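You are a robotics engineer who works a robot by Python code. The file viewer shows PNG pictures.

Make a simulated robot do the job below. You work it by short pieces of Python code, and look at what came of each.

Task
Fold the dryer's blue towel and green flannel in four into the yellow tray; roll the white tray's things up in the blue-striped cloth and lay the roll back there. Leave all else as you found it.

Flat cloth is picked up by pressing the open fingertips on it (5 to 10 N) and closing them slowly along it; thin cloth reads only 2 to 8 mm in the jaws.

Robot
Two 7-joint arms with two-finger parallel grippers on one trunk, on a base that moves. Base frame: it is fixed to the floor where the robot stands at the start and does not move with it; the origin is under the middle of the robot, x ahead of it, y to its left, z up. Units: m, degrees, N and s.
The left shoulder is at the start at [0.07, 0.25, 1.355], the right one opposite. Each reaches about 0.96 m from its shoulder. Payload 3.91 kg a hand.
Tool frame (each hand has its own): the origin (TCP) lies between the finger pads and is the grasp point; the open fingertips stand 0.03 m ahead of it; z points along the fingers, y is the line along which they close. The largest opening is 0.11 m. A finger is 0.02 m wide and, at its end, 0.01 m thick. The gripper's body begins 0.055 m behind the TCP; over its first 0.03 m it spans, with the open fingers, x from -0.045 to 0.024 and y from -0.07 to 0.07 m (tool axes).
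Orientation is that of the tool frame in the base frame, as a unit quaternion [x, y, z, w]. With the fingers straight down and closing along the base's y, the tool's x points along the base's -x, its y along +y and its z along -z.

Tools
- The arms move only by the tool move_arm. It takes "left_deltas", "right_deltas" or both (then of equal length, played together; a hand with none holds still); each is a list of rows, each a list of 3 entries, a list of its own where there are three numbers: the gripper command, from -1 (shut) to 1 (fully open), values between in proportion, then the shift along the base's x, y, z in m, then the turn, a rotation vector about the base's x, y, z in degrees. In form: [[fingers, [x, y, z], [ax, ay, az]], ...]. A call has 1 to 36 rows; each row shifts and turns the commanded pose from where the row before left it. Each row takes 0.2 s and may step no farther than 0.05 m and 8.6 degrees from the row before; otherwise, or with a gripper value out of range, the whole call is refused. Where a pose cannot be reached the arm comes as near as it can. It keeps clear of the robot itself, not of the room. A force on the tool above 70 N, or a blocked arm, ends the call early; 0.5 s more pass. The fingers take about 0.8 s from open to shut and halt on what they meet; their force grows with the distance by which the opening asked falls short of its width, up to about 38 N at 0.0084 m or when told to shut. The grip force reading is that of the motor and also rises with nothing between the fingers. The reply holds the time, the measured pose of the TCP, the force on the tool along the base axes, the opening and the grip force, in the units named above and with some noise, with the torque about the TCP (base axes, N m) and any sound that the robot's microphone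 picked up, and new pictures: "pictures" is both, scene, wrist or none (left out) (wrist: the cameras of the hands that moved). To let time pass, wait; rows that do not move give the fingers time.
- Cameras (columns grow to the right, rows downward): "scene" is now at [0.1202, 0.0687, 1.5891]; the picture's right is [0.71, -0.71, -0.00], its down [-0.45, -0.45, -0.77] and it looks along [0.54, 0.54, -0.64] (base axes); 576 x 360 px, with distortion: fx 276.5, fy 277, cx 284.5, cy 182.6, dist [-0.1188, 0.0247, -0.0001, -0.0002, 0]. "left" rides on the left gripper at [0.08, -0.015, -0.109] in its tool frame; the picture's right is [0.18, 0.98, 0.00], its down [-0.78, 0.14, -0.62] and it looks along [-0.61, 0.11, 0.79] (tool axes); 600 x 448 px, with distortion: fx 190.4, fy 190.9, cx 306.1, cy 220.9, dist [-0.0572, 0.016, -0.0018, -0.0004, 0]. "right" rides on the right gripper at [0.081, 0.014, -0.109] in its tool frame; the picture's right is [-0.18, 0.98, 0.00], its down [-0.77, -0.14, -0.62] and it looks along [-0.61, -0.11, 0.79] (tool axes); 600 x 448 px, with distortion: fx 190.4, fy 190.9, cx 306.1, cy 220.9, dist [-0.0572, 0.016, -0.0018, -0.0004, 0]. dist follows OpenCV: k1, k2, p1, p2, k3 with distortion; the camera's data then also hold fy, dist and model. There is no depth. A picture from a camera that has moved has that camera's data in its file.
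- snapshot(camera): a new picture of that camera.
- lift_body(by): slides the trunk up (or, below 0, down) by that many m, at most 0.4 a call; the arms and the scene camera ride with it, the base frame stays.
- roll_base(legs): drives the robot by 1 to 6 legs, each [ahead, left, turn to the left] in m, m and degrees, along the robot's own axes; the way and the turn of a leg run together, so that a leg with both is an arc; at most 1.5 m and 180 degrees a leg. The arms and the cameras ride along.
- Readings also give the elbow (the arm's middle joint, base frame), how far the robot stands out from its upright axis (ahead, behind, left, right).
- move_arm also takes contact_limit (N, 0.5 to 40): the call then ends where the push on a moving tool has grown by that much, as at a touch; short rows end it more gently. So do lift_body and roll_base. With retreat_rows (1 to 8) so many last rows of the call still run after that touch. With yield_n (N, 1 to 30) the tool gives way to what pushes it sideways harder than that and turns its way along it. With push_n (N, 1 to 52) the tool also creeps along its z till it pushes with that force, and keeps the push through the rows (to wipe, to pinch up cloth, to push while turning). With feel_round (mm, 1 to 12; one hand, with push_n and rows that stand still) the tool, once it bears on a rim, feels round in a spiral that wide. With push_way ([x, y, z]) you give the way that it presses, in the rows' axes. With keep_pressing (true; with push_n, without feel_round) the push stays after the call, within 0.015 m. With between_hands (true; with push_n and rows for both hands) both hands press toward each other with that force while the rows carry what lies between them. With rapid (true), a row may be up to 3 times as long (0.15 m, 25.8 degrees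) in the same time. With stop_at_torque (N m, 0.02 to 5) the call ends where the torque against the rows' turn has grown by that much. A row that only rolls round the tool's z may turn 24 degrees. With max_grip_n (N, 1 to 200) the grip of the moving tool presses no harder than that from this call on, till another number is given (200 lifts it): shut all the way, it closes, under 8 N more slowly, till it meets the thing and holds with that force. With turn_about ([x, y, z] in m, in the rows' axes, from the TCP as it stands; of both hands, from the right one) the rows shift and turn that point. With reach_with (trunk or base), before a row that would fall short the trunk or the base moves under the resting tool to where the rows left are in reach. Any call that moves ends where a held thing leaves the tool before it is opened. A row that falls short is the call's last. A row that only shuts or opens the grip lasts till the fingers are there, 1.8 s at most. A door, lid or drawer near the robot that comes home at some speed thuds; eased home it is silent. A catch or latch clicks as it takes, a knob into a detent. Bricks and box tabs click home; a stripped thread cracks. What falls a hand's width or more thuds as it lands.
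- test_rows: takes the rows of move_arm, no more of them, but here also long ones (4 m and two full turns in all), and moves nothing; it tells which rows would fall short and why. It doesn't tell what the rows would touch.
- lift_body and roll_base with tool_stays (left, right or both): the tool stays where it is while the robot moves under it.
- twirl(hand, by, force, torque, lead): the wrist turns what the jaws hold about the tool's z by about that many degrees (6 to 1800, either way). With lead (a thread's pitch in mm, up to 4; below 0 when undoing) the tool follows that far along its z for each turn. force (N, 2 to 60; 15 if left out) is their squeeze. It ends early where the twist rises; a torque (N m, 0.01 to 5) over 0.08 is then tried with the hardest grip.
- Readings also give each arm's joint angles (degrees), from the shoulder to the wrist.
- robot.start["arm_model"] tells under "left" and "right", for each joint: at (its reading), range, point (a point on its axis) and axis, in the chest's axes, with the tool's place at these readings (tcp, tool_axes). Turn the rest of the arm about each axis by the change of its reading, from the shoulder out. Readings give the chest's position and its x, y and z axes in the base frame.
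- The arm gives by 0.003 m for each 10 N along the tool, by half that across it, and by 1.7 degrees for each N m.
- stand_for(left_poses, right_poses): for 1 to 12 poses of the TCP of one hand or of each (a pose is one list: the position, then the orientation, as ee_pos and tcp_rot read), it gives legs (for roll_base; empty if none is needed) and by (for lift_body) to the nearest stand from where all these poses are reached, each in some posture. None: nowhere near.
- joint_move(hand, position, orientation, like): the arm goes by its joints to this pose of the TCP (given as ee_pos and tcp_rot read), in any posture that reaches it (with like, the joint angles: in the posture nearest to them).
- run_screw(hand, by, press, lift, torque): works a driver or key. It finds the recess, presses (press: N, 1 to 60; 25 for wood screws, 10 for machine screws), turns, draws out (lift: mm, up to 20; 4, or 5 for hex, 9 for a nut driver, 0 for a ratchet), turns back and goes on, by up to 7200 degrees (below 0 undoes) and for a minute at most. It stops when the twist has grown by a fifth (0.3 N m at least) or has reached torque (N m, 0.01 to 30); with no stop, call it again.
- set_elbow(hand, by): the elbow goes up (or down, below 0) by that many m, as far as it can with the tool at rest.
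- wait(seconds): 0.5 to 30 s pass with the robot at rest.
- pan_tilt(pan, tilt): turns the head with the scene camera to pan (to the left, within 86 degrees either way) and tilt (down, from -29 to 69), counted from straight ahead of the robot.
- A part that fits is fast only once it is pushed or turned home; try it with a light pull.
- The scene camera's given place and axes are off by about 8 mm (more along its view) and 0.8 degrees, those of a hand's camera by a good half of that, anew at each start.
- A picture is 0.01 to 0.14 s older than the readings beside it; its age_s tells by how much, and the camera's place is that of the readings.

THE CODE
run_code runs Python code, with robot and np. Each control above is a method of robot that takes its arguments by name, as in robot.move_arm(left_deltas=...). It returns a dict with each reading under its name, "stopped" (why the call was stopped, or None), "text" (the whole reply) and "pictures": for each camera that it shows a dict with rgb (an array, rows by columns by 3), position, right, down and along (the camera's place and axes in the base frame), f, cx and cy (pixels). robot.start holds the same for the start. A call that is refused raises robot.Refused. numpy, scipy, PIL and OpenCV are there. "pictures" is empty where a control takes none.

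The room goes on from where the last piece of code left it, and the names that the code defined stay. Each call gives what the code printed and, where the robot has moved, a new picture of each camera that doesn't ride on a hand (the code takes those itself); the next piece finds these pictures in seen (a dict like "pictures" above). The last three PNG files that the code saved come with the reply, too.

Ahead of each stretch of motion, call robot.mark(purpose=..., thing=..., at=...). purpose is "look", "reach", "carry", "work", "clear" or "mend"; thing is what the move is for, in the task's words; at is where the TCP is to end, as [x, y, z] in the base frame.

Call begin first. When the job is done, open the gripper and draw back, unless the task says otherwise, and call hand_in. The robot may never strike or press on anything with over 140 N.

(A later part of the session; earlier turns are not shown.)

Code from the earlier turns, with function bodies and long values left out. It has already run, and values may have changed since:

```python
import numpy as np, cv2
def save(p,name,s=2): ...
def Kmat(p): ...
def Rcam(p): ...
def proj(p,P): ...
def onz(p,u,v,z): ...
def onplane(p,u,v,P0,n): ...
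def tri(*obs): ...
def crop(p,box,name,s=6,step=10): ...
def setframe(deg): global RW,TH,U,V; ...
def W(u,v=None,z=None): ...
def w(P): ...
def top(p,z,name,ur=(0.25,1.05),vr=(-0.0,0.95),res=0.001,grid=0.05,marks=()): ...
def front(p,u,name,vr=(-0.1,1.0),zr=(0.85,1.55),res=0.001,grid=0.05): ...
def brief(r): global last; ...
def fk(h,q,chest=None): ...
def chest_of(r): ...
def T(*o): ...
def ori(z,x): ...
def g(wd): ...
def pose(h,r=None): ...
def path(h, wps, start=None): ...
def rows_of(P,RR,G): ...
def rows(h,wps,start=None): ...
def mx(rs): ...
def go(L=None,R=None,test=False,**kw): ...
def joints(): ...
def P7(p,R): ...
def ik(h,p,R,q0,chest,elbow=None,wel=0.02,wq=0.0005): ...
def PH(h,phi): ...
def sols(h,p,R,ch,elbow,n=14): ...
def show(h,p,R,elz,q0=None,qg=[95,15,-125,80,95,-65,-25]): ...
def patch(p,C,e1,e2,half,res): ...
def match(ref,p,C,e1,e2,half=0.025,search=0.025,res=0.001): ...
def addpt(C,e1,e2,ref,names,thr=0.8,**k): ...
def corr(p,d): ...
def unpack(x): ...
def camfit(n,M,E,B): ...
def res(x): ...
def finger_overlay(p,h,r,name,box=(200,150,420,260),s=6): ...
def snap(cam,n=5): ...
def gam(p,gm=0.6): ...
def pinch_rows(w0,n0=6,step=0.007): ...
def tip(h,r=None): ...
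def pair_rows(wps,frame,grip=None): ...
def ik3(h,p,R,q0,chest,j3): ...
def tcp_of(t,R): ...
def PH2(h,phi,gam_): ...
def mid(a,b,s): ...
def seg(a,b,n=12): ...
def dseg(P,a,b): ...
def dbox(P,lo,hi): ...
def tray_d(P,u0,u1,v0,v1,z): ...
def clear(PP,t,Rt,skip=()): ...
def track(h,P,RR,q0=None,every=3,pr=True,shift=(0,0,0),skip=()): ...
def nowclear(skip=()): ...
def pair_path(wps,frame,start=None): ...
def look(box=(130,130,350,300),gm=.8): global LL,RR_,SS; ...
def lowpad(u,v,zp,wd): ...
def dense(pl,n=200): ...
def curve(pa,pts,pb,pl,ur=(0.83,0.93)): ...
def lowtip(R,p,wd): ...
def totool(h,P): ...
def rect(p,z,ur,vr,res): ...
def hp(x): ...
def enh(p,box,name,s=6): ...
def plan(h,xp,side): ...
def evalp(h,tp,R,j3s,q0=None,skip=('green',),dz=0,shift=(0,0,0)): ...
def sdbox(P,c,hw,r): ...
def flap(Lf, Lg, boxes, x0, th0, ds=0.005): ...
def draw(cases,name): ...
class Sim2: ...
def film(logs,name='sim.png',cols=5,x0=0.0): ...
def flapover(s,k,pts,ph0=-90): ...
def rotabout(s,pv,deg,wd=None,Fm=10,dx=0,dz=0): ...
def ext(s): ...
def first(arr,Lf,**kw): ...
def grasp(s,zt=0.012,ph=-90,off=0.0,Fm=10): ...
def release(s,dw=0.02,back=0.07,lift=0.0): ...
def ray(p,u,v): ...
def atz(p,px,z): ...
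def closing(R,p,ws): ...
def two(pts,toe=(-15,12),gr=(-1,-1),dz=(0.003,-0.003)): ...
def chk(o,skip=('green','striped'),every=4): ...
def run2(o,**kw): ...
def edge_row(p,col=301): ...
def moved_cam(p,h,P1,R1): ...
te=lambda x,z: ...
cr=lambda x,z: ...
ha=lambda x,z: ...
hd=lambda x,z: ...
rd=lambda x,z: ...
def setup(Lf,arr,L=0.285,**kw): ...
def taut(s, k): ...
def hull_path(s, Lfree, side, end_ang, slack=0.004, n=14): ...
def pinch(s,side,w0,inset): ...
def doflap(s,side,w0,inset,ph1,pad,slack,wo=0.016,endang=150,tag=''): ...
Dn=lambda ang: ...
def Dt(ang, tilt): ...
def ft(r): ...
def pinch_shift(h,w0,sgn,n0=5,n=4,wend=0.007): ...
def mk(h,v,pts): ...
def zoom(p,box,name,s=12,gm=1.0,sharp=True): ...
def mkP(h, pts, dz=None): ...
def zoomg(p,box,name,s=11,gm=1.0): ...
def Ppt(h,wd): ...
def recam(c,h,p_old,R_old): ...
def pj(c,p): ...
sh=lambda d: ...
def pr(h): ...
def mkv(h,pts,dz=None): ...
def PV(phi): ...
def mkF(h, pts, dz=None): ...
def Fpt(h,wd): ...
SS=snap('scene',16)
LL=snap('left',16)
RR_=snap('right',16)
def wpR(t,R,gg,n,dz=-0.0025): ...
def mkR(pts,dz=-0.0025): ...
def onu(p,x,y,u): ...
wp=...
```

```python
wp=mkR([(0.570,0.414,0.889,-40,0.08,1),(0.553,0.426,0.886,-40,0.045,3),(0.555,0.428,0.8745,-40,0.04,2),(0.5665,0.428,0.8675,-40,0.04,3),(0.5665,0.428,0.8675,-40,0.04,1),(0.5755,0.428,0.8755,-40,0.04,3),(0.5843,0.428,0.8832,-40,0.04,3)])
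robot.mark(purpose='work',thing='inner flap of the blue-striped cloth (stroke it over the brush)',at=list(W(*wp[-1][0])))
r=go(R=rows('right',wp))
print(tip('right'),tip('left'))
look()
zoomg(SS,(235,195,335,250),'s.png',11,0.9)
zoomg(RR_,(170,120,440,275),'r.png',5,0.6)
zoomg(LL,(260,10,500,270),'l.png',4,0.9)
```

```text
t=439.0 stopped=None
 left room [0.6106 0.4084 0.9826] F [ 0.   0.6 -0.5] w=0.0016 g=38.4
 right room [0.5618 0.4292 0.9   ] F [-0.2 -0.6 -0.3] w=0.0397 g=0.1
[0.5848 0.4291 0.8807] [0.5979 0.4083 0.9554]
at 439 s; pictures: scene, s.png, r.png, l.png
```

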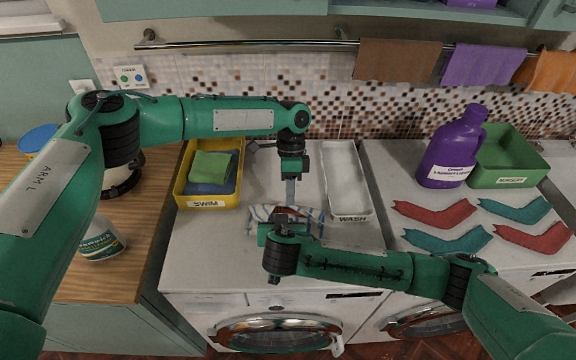

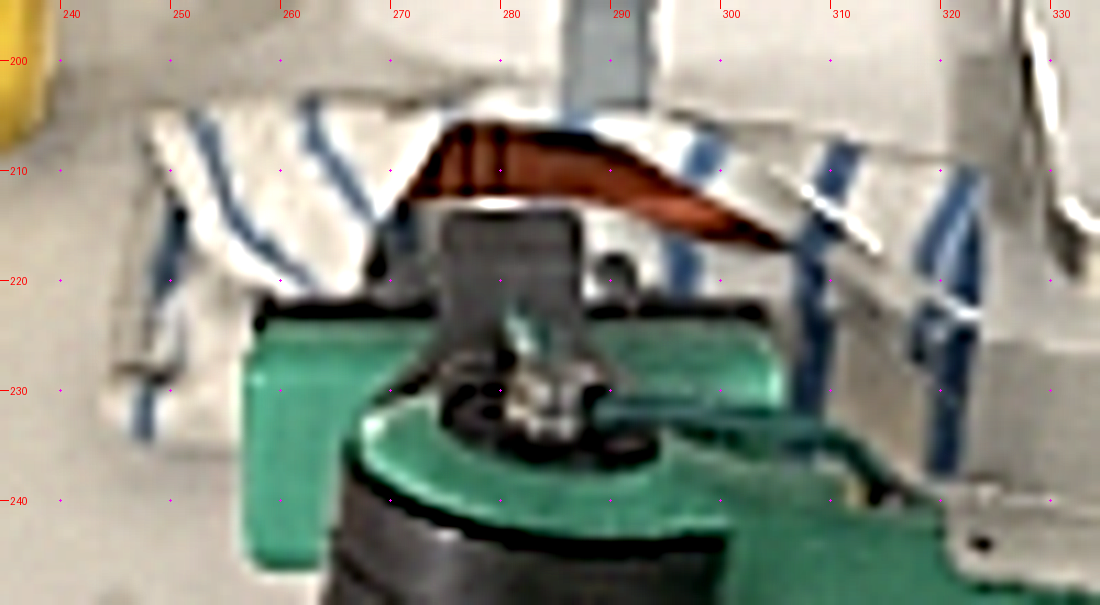

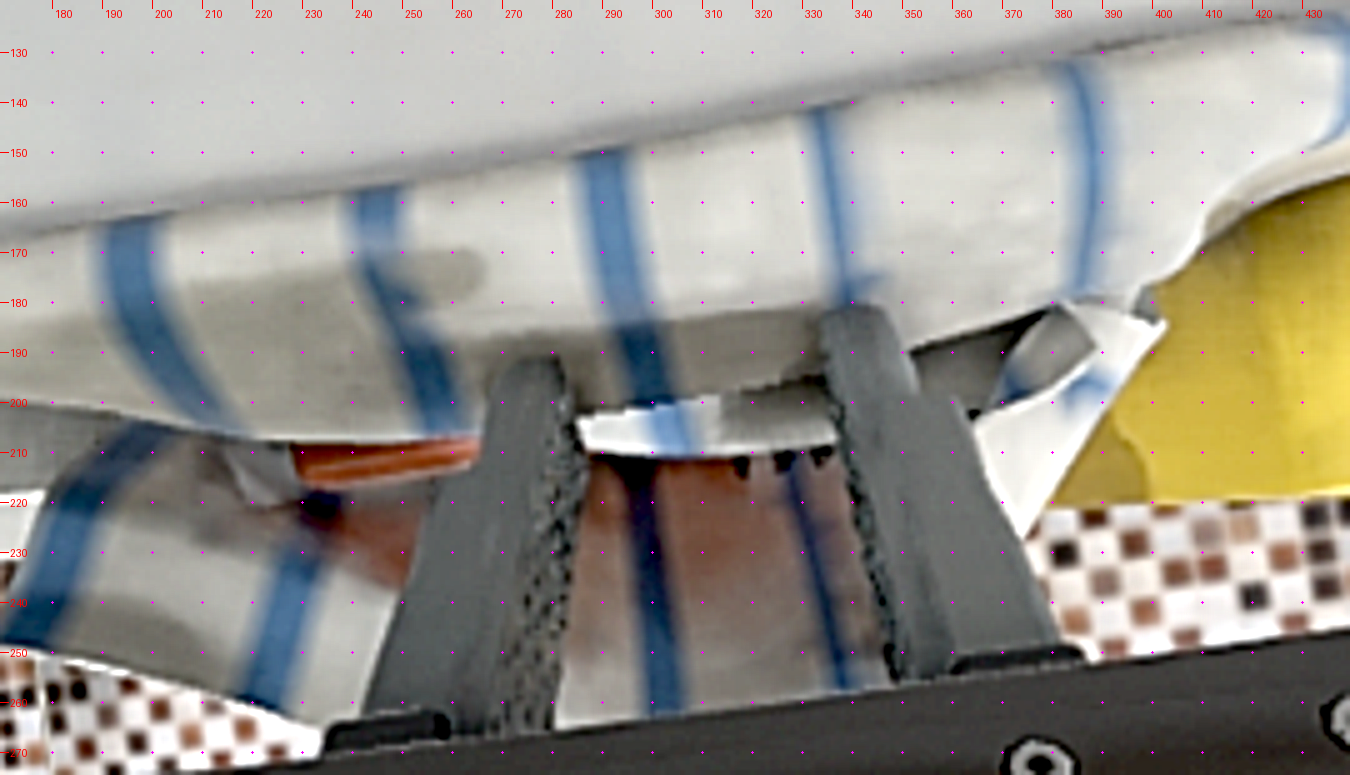

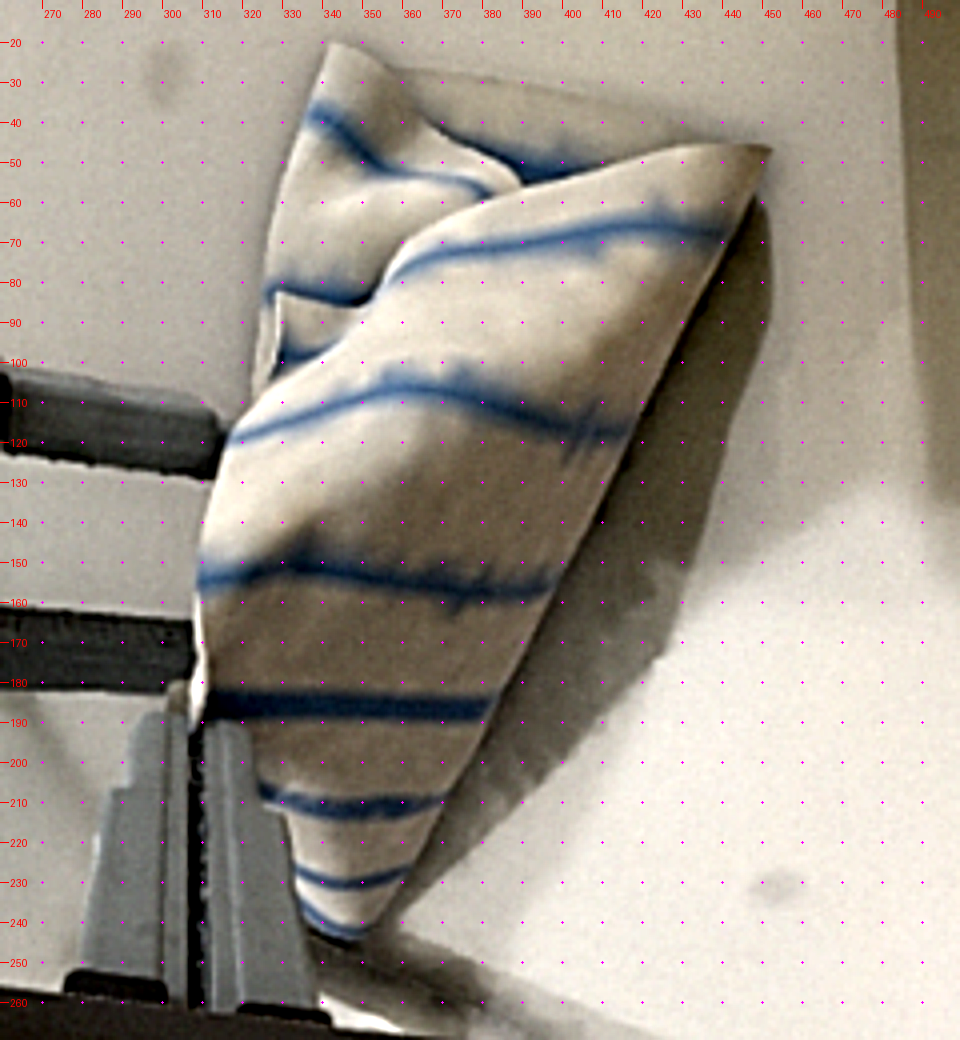

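```python
print('edge',T((SS,283,212.5),(RR_,304,210.5)),T((SS,296,215),(RR_,258,207)))
from scipy.spatial import cKDTree
def hpts(p,R,wd):
    Rr=RW.T@R.as_matrix(); P=[]
    for x in np.linspace(-0.045,0.024,5):
        for y in np.linspace(-0.07,0.07,9):
            for z in (-0.055,-0.07,-0.085,-0.11): P.append((x,y,z))
    for s in (-1,1):
        for z in np.linspace(-0.055,0.03,9):
            th=0.01 if z>0.01 else 0.0165
            for x in (-0.01,0.01):
                for y in (wd/2,wd/2+th): P.append((x,s*y,z))
    for z in (-0.13,-0.16,-0.19,-0.22,-0.25):
        for a in np.linspace(0,2*np.pi,10,endpoint=False): P.append((0.048*np.cos(a),0.048*np.sin(a),z))
    for x in (0.06,0.10):
        for y in (-0.03,0.03):
            for z in (-0.10,-0.135): P.append((x,y,z))
    return p+np.array(P)@Rr.T
def hh(o,starts=(None,None)):
    A=path('left',o['left'],starts[0]); B=path('right',o['right'],starts[1]); out=[]
    for i in range(len(A[0])):
        a=hpts(A[0][i],A[1][i],(A[2][i]+1)*0.055); b=hpts(B[0][i],B[1][i],(B[2][i]+1)*0.055)
        out.append(round(float(cKDTree(a).query(b)[0].min()),3))
    print('hand-hand',out)
R0=pose('right')[1]; R1=PH('right',-90)
o={'right':[wpR((0.545,0.427,0.917),R0,g(0.04),3),wpR((0.51,0.335,0.945),mid(R0,R1,0.2),g(0.05),4),wpR((0.535,0.25,0.965),mid(R0,R1,0.58),g(0.08),6),wpR((0.605,0.275,0.955),R1,1.0,7)],
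   'left':mkv('left',[(0.594,0.408,0.949,-114,-1,3),(0.583,0.408,0.936,-104,-1,4),(0.574,0.408,0.917,-80,-1,5),(0.569,0.408,0.899,-60,-1,4),(0.569,0.408,0.889,-50,-1,4)])}
run2(o,test=True); chk(o,every=4); hh(o)
```

```text
edge (array([0.6129, 0.4209, 0.8915]), [0.0017, 0.0017]) (array([0.6076, 0.3811, 0.8832]), [0.0058, 0.0058])
[(np.float64(0.0073), np.float64(5.0), 20), (np.float64(0.033), np.float64(6.36), 20)]
every row is in reach
right 4 [ 43  22 -81 120  -1 -95  77] 0.000 el [0.35 0.04 1.01] [(0.079, 'cam', 'dryer'), (0.104, 'upper', 'dryer')]
right 8 [ 49  43 -79 132  20 -84  59] 0.000 el [ 0.32 -0.08  1.09] [(0.13, 'cam', 'dryer'), (0.139, 'body', 'dryer')]
right 12 [ 59  53 -78 128  48 -74  26] 0.000 el [ 0.31 -0.13  1.16] [(0.166, 'body', 'dryer'), (0.173, 'cam', 'dryer')]
right 16 [ 67  48 -80 116  66 -79  -3] 0.000 el [ 0.35 -0.11  1.18] [(0.165, 'body', 'white'), (0.179, 'body', 'dryer')]
right 20 [ 73  35 -83  98  75 -88 -29] 0.000 el [ 0.41 -0.04  1.19] [(0.149, 'fore', 'cabinet'), (0.152, 'neck', 'cabinet')]
  worst (0.036, 'cam', 'dryer')
left 4 [  89    8 -109   70  115  -82  -32] 0.000 el [0.49 0.71 1.27] [(0.115, 'fore', 'cabinet'), (0.116, 'upper', 'spray')]
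left 8 [  92   10 -113   83  104  -71  -21] 0.000 el [0.49 0.73 1.29] [(0.117, 'upper', 'spray'), (0.122, 'fore', 'spray')]
left 12 [  95   10 -119   97   80  -61    1] 0.000 el [0.49 0.73 1.31] [(0.123, 'upper', 'cabinet'), (0.128, 'fore', 'cabinet')]
left 16 [  93    8 -125  106   50  -66   27] 0.000 el [0.49 0.71 1.3 ] [(0.09, 'body', 'dryer'), (0.124, 'upper', 'cabinet')]
left 20 [  91    5 -128  108   37  -72   36] 0.000 el [0.5  0.7  1.28] [(0.061, 'body', 'dryer'), (0.111, 'neck', 'dryer')]
  worst (0.061, 'body', 'dryer')
hand-hand [0.042, 0.052, 0.05, 0.047, 0.046, 0.055, 0.057, 0.055, 0.05, 0.047, 0.044, 0.044, 0.046, 0.053, 0.056, 0.055, 0.054, 0.057, 0.056, 0.051, 0.043]
at 439 s; pictures: scene
```

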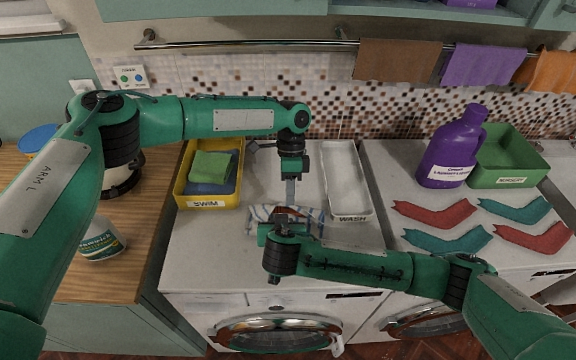

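```python
robot.mark(purpose='work',thing='outer flap of the blue-striped cloth (lay it over the roll)',at=list(W(*o['left'][-1][0])))
r=run2(o)
print(tip('right'),tip('left')); joints()
look()
zoomg(SS,(235,195,335,250),'s.png',11,0.9)
```

```text
t=443.4 stopped=None
 left room [0.55   0.407  0.9145] F [0.9 0.3 0.3] w=0.0016 g=37.9
 right room [0.6052 0.2751 0.9822] F [0.3 0.1 0. ] w=0.1096 g=0.1
[0.605  0.2752 0.9522] [0.5691 0.4071 0.8914]
left [91.7, 4.6, -128.3, 108.2, 38.3, -72.5, 36.6] elbow [0.4941 0.6938 1.2871]
right [74.3, 36.1, -85.5, 98.7, 76.9, -87.1, -28.2] elbow [ 0.4095 -0.0418  1.1981]
chest [0.0274 0.4317 1.2871]
at 443 s; pictures: scene, l.png, r.png, s.png
```

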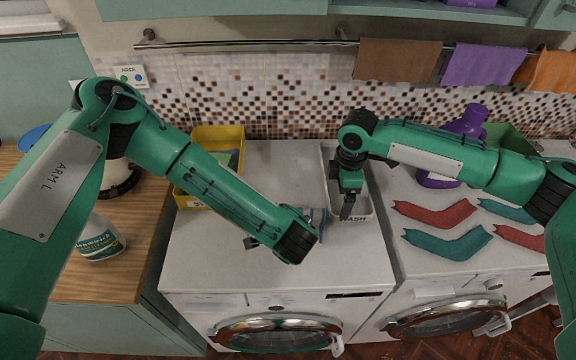

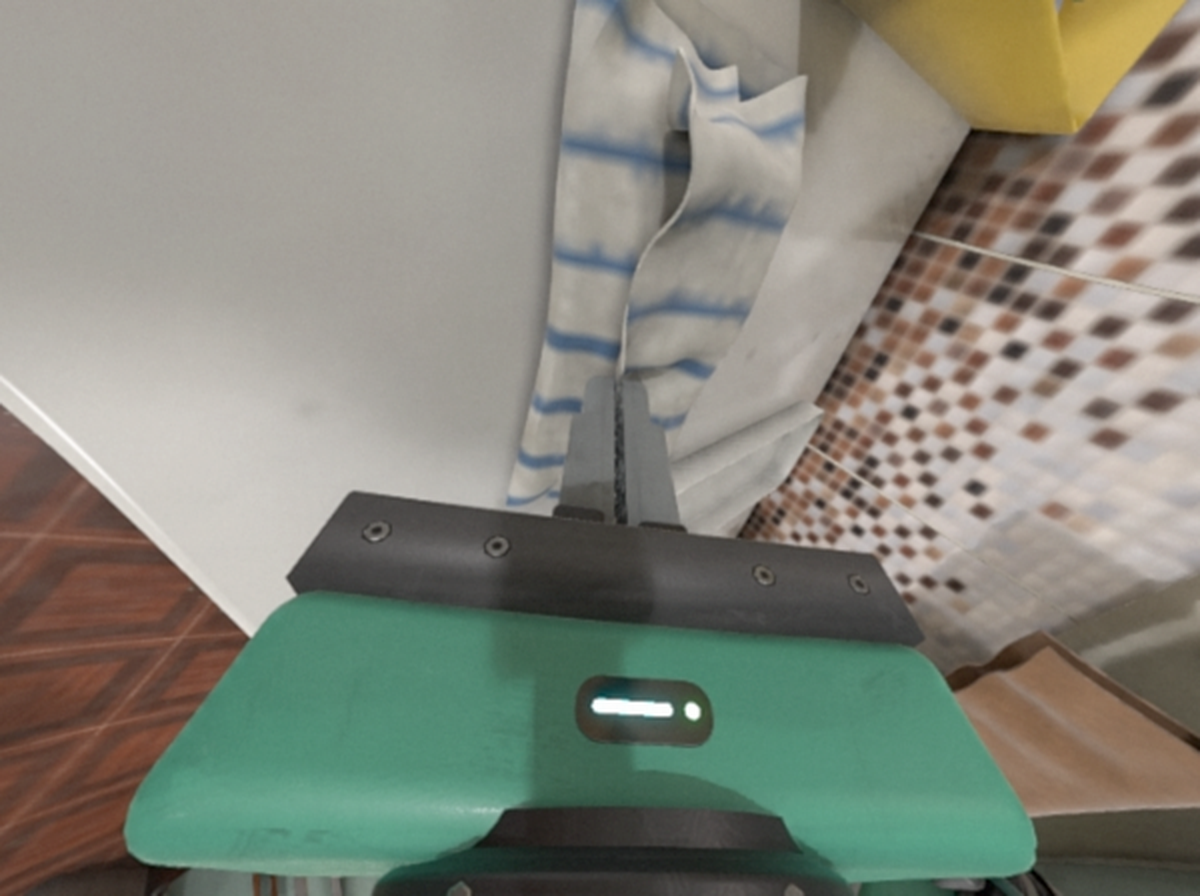

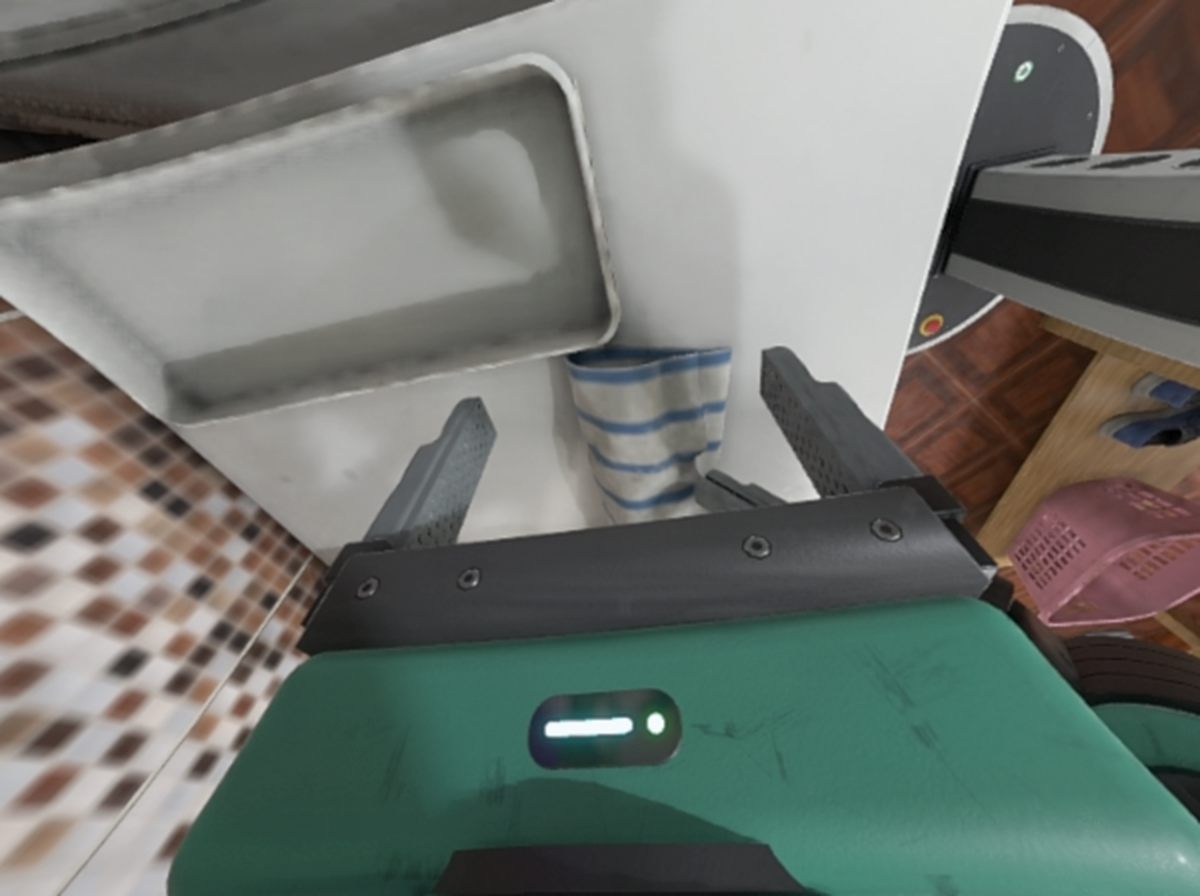

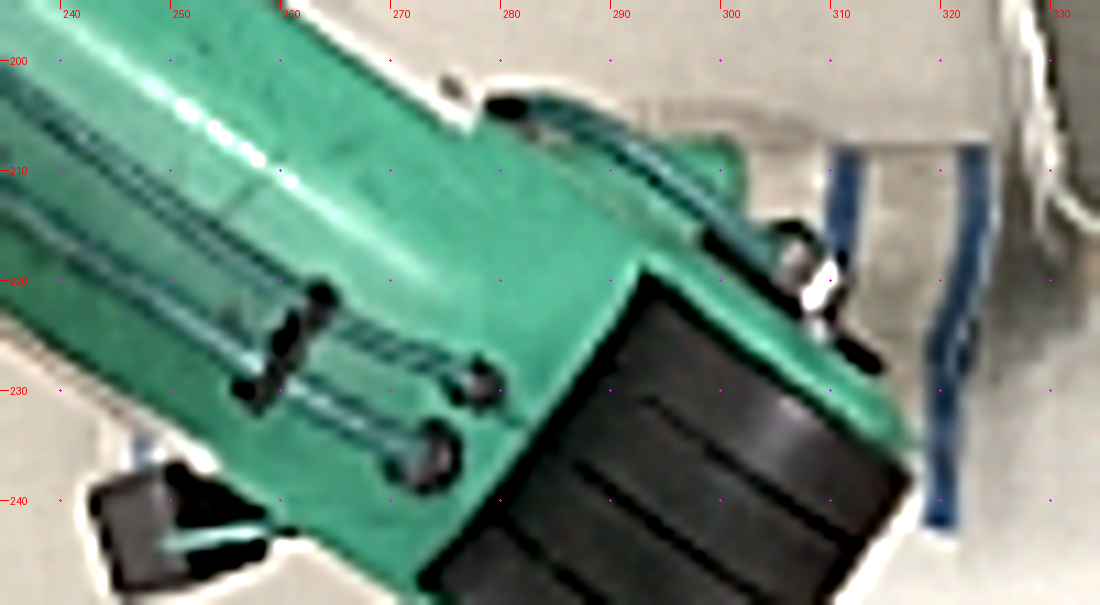

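```python
zoomg(LL,(255,0,430,200),'l.png',6,0.9)
zoomg(RR_,(265,160,400,275),'r.png',8,0.9)
print(w(LL['position']))
for x,y in [(314,160),(320,130),(341,108),(347,80),(345,45),(340,24),(368,33),(370,50),(403,38),(281,73),(277,128),(272,170)]:
    print((x,y),[w(onz(LL,x,y,z)).round(3) for z in (0.856,0.88,0.90)])
```

```text
[0.4697 0.487  0.9874]
(314, 160) [array([0.603, 0.421, 0.856]), array([0.579, 0.433, 0.88 ]), array([0.559, 0.443, 0.9  ])]
(320, 130) [array([0.603, 0.45 , 0.856]), array([0.579, 0.457, 0.88 ]), array([0.558, 0.462, 0.9  ])]
(341, 108) [array([0.624, 0.469, 0.856]), array([0.596, 0.473, 0.88 ]), array([0.572, 0.475, 0.9  ])]
(347, 80) [array([0.623, 0.491, 0.856]), array([0.595, 0.49 , 0.88 ]), array([0.572, 0.49 , 0.9  ])]
(345, 45) [array([0.611, 0.512, 0.856]), array([0.585, 0.507, 0.88 ]), array([0.564, 0.503, 0.9  ])]
(340, 24) [array([0.601, 0.521, 0.856]), array([0.577, 0.515, 0.88 ]), array([0.557, 0.509, 0.9  ])]
(368, 33) [array([0.634, 0.524, 0.856]), array([0.604, 0.517, 0.88 ]), array([0.579, 0.511, 0.9  ])]
(370, 50) [array([0.643, 0.515, 0.856]), array([0.611, 0.51 , 0.88 ]), array([0.585, 0.506, 0.9  ])]
(403, 38) [array([0.686, 0.533, 0.856]), array([0.647, 0.524, 0.88 ]), array([0.614, 0.517, 0.9  ])]
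(281, 73) [array([0.556, 0.486, 0.856]), array([0.54 , 0.486, 0.88 ]), array([0.527, 0.486, 0.9  ])]
(277, 128) [array([0.557, 0.451, 0.856]), array([0.541, 0.458, 0.88 ]), array([0.528, 0.463, 0.9  ])]
(272, 170) [array([0.555, 0.417, 0.856]), array([0.54, 0.43, 0.88]), array([0.527, 0.441, 0.9  ])]
at 443 s; pictures: l.png, r.png
```

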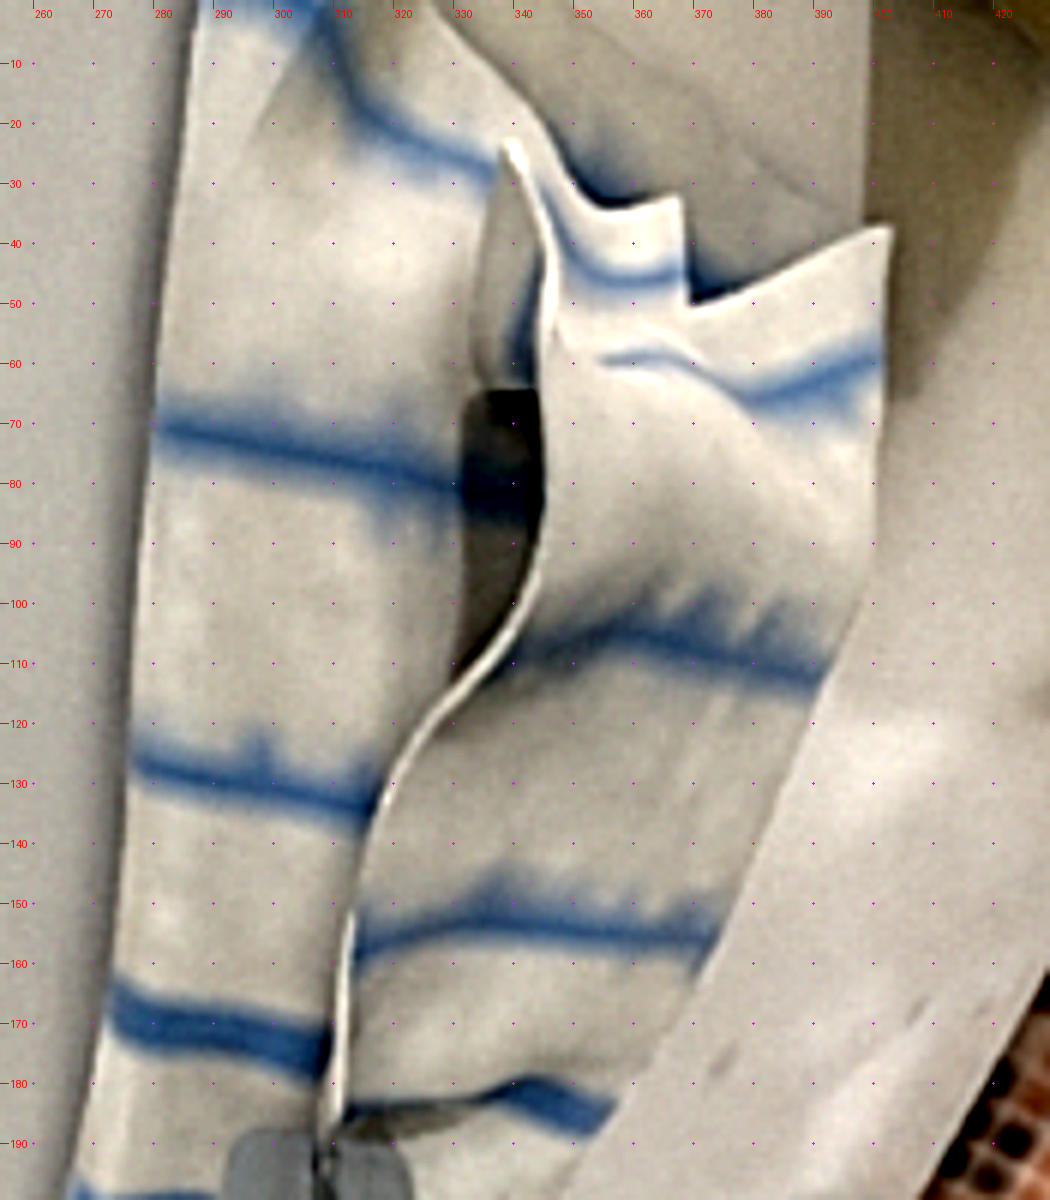

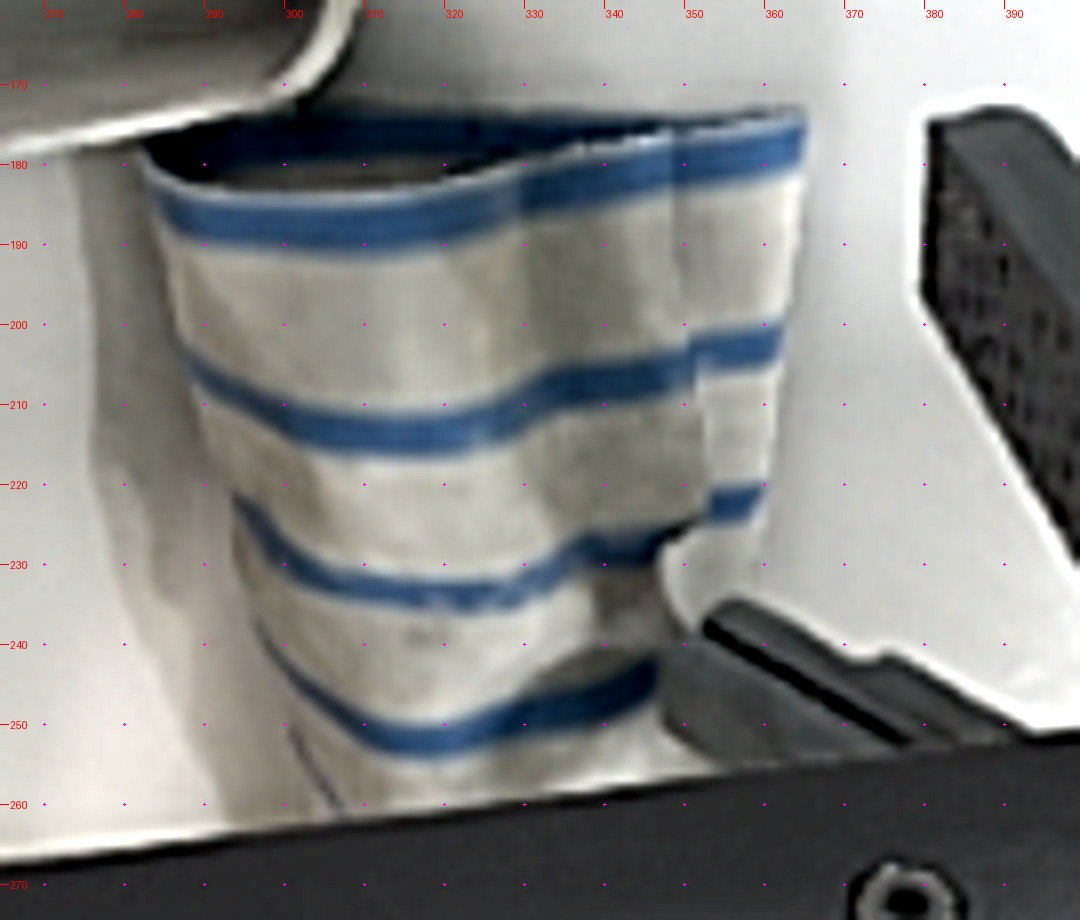

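```python
wp=mkv('left',[(0.569,0.407,0.889,-50,g(0.016),2),(0.549,0.407,0.912,-50,g(0.02),3),(0.555,0.43,0.945,-66,g(0.06),4),(0.60,0.465,0.955,-90,1.0,5)])
go(L=rows('left',wp),test=True); track('left',*path('left',wp)[:2],skip=('green','striped'),every=5)
robot.mark(purpose='clear',thing='outer flap of the blue-striped cloth',at=list(W(*wp[-1][0])))
r=go(L=rows('left',wp))
look()
zoomg(SS,(235,195,335,250),'s.png',11,0.9)
```

```text
[(np.float64(0.0171), np.float64(4.8), 14)]
every row is in reach
left 5 [  94    5 -127  113   39  -75   38] 0.000 el [0.5  0.69 1.3 ] [(0.084, 'body', 'dryer'), (0.122, 'upper', 'cabinet')]
left 10 [  99   15 -120  109   68  -63   13] 0.000 el [0.48 0.76 1.34] [(0.126, 'upper', 'cabinet'), (0.131, 'fore', 'cabinet')]
left 14 [  96   19 -114   93   94  -67  -17] 0.000 el [0.48 0.79 1.32] [(0.111, 'upper', 'spray'), (0.116, 'fore', 'spray')]
  worst (0.061, 'body', 'dryer')
t=446.7 stopped=None
 left room [0.6    0.466  0.9869] F [0.2 0.3 0. ] w=0.1096 g=0.0
 right room [0.6052 0.2747 0.9822] F [-0.1  0.  -0.5] w=0.1096 g=0.0
at 447 s; pictures: scene, l.png, r.png, s.png
```

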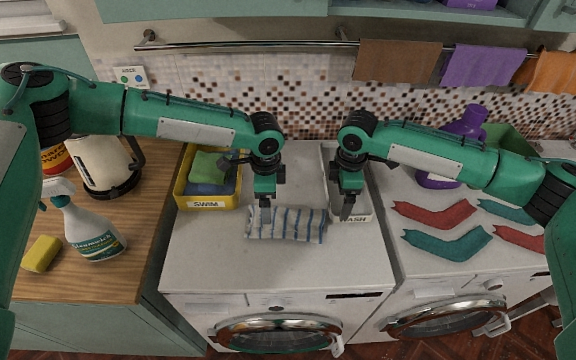

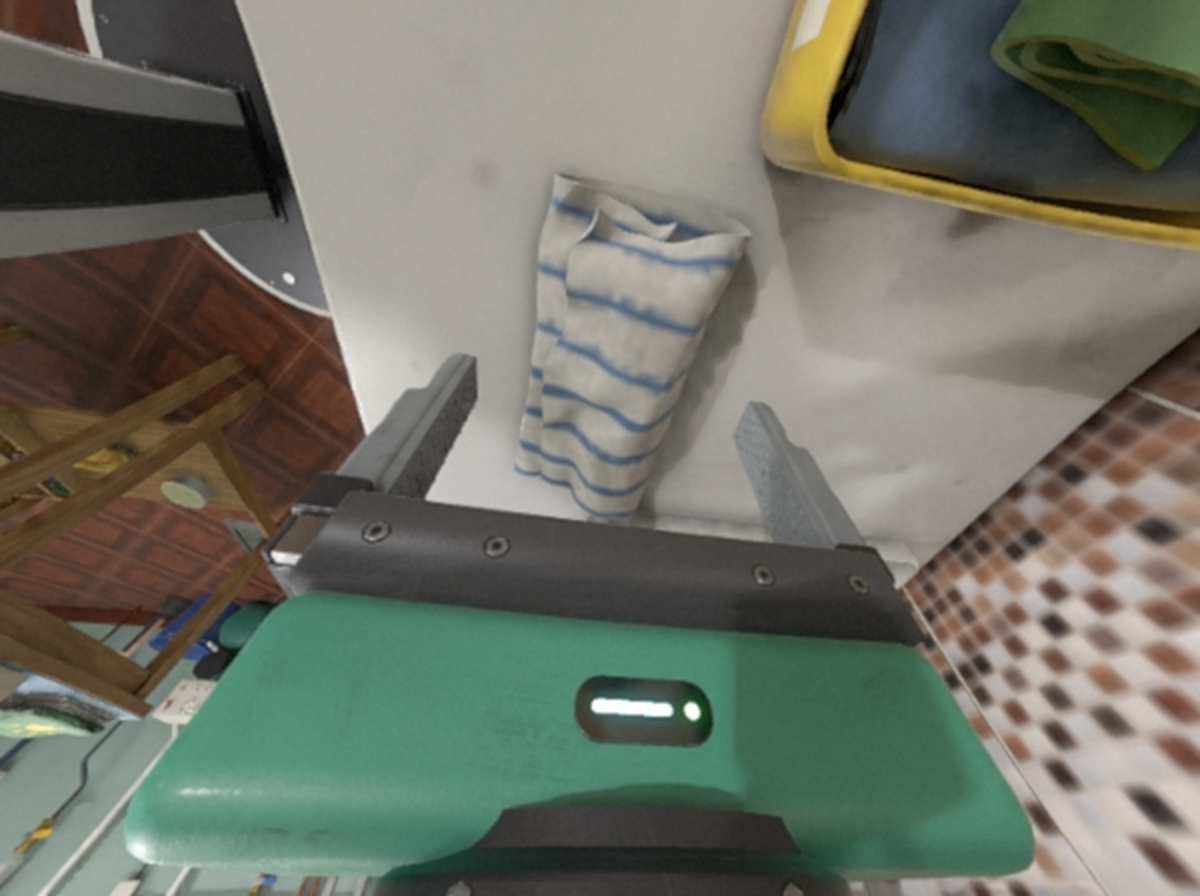

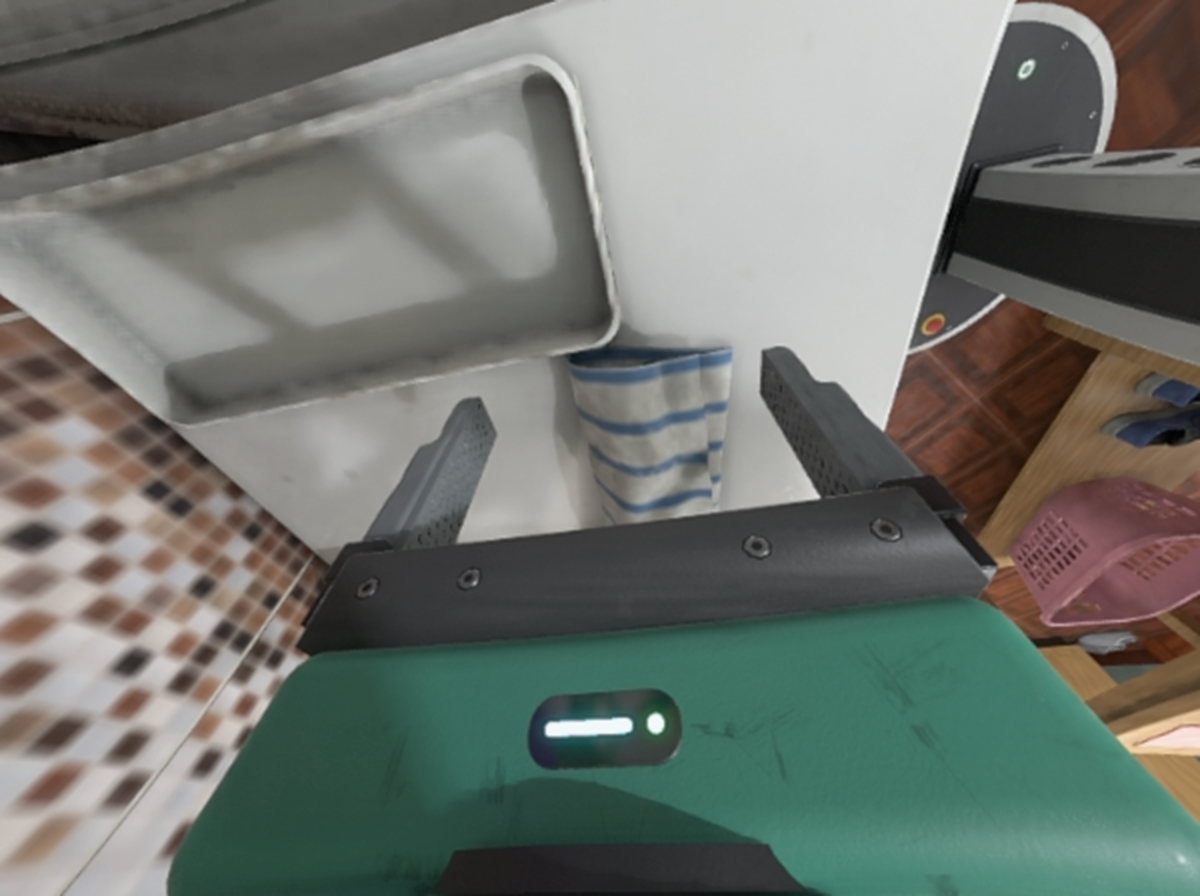

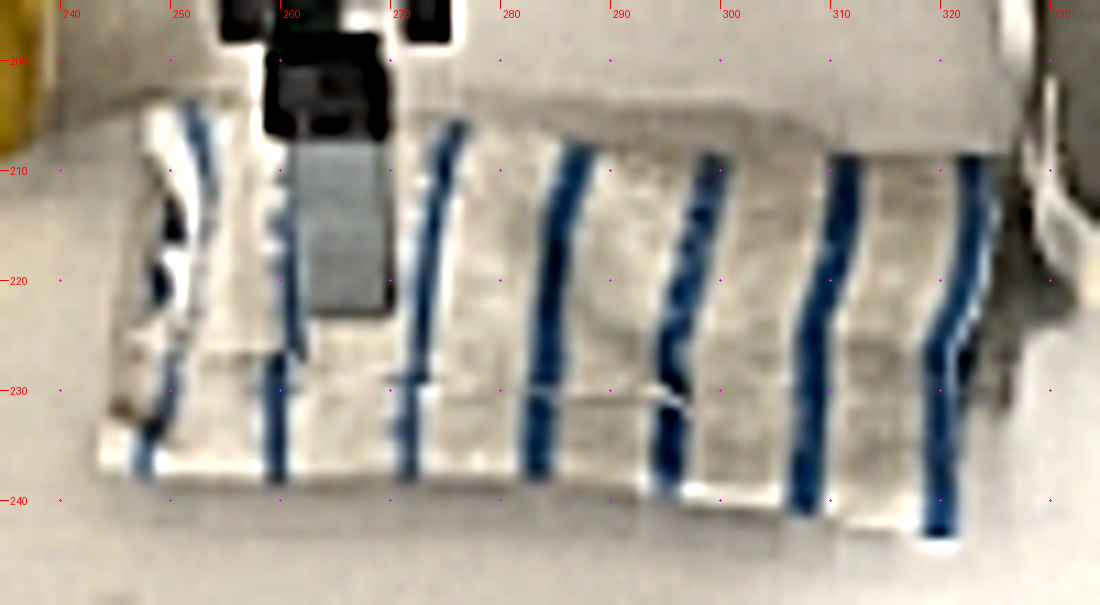

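```python
zoomg(LL,(245,75,390,270),'l.png',6,0.9)
zoomg(RR_,(265,160,400,275),'r.png',8,0.9)
print(w(LL['position']),w(RR_['position']))
```

```text
[0.585  0.5464 1.093 ] [0.5945 0.1939 1.0903]
at 447 s; pictures: l.png, r.png
```

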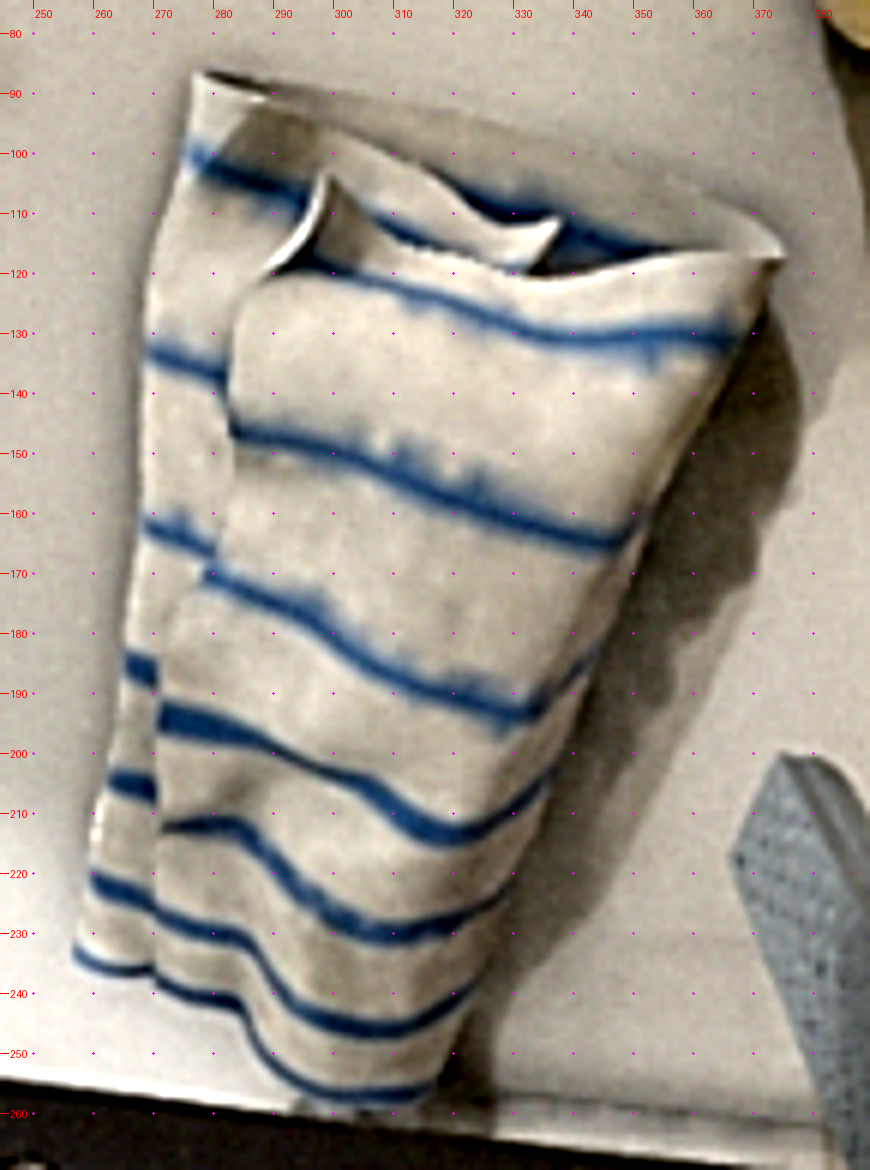

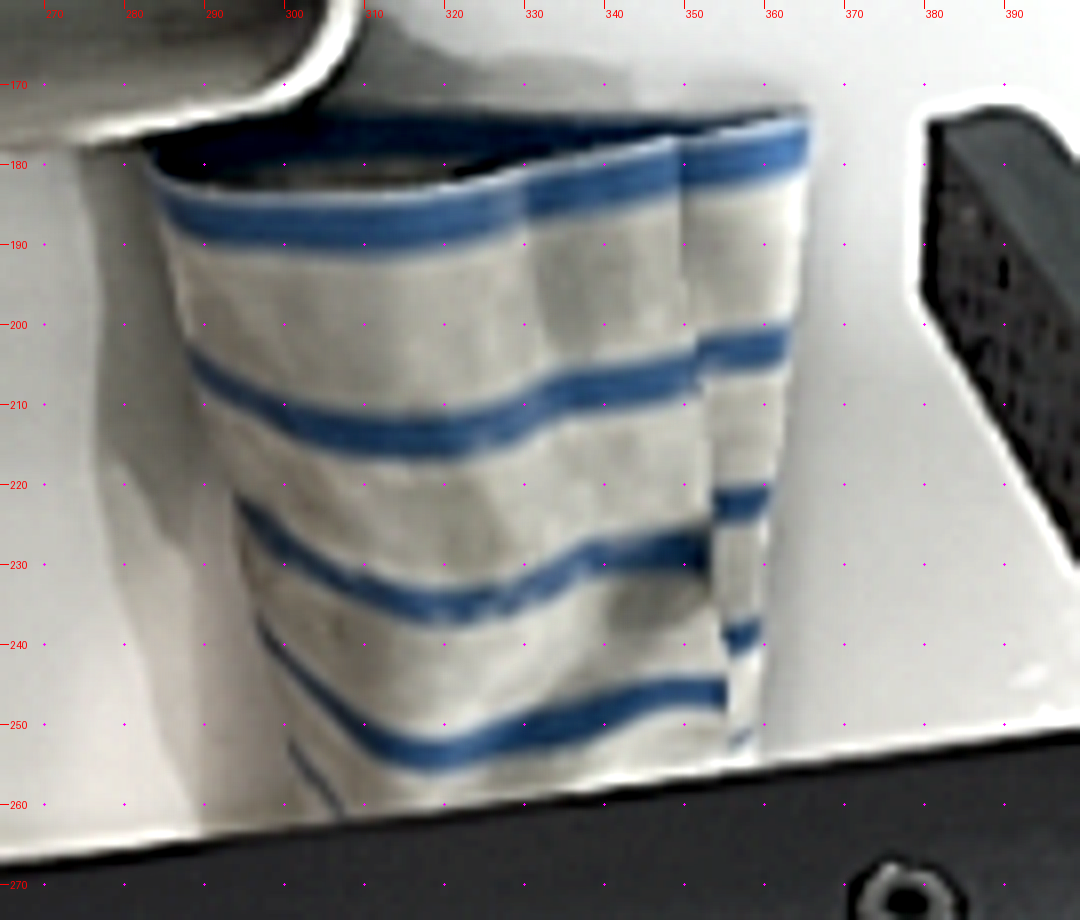

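```python
print('hem')
for a,b in [((270.5,237.5),(349,180)),((270.5,227),(352,206)),((271.5,212),(353.5,229)),((271,194),(355,246))]: print(T((LL,*a),(RR_,*b)))
print(T((LL,278.5,170),(SS,272.3,229.3)),T((LL,283,146),(SS,261.5,227)),T((LL,299,103.5),(SS,246.5,225)))
print('near')
for a,b in [((257,233),(365,177.5)),((259.5,221),(363,202)),((262.5,204.5),(360.5,222)),((265,185),(359.5,238.5))]: print(T((LL,*a),(RR_,*b)))
print(T((LL,268.5,161.5),(SS,271.5,238)),T((LL,269,133),(SS,259.5,238)),T((LL,276.5,86.5),(SS,244,237)))
print('far',[w(onz(LL,x,y,0.868)).round(3) for x,y in [(375,117.5),(367,131),(351,162),(343,183),(337,203),(329,222),(324,238)]])
print('far',[w(onz(RR_,x,y,0.868)).round(3) for x,y in [(283,179),(288,204),(293.5,222),(296.5,238),(300.5,253)]])
print('top',T((LL,318,214),(RR_,317,254)),T((LL,309,230.5),(RR_,321,236)),T((LL,306,246),(RR_,316,214.5)),T((LL,329,193.5),(SS,274.5,208)))
print('inner left corner',T((LL,338,111),(SS,249.5,216.5)))
# tray
print('tray',[w(onz(RR_,x/2,y/2,0.88)).round(3) for x,y in [(612,338),(560,352),(180,422),(570,75),(530,57),(20,200),(595,200)]])
```

```text
hem
(array([0.5596, 0.3187, 0.8563]), [0.0028, 0.0028])
(array([0.5593, 0.3528, 0.869 ]), [0.0029, 0.0029])
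(array([0.56  , 0.388 , 0.8781]), [0.0029, 0.0029])
(array([0.5587, 0.4195, 0.883 ]), [0.0023, 0.0023])
(array([0.5674, 0.4519, 0.8802]), [0.0002, 0.0002]) (array([0.5705, 0.4815, 0.8862]), [0.0009, 0.0009]) (array([0.5809, 0.5231, 0.8807]), [0.0006, 0.0006])
near
(array([0.5365, 0.3209, 0.8522]), [0.0022, 0.0022])
(array([0.5414, 0.3546, 0.8606]), [0.0023, 0.0023])
(array([0.5457, 0.3885, 0.864 ]), [0.0022, 0.0022])
(array([0.548 , 0.4215, 0.8661]), [0.0023, 0.0023])
(array([0.5521, 0.4535, 0.8616]), [0.0008, 0.0008]) (array([0.5511, 0.4867, 0.8625]), [0.0, 0.0]) (array([0.5557, 0.531 , 0.8594]), [0.0015, 0.0015])
far [array([0.662, 0.524, 0.868]), array([0.659, 0.51 , 0.868]), array([0.652, 0.472, 0.868]), array([0.65 , 0.444, 0.868]), array([0.651, 0.413, 0.868]), array([0.648, 0.378, 0.868]), array([0.648, 0.345, 0.868])]
far [array([0.641, 0.296, 0.868]), array([0.644, 0.334, 0.868]), array([0.644, 0.367, 0.868]), array([0.646, 0.4  , 0.868]), array([0.647, 0.436, 0.868])]
top (array([0.6195, 0.4107, 0.898 ]), [0.0035, 0.0035]) (array([0.6114, 0.3788, 0.8945]), [0.006, 0.006]) (array([0.6132, 0.3438, 0.8897]), [0.0061, 0.0061]) (array([0.6272, 0.4446, 0.8997]), [0.0025, 0.0025])
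inner left corner (array([0.6237, 0.5205, 0.8594]), [0.0015, 0.0015])
tray [array([0.609, 0.283, 0.88 ]), array([0.641, 0.286, 0.88 ]), array([0.919, 0.286, 0.88 ]), array([0.606, 0.168, 0.88 ]), array([0.62, 0.16, 0.88]), array([0.873, 0.164, 0.88 ]), array([0.605, 0.213, 0.88 ])]
at 447 s; pictures: none, as the robot has not moved
```

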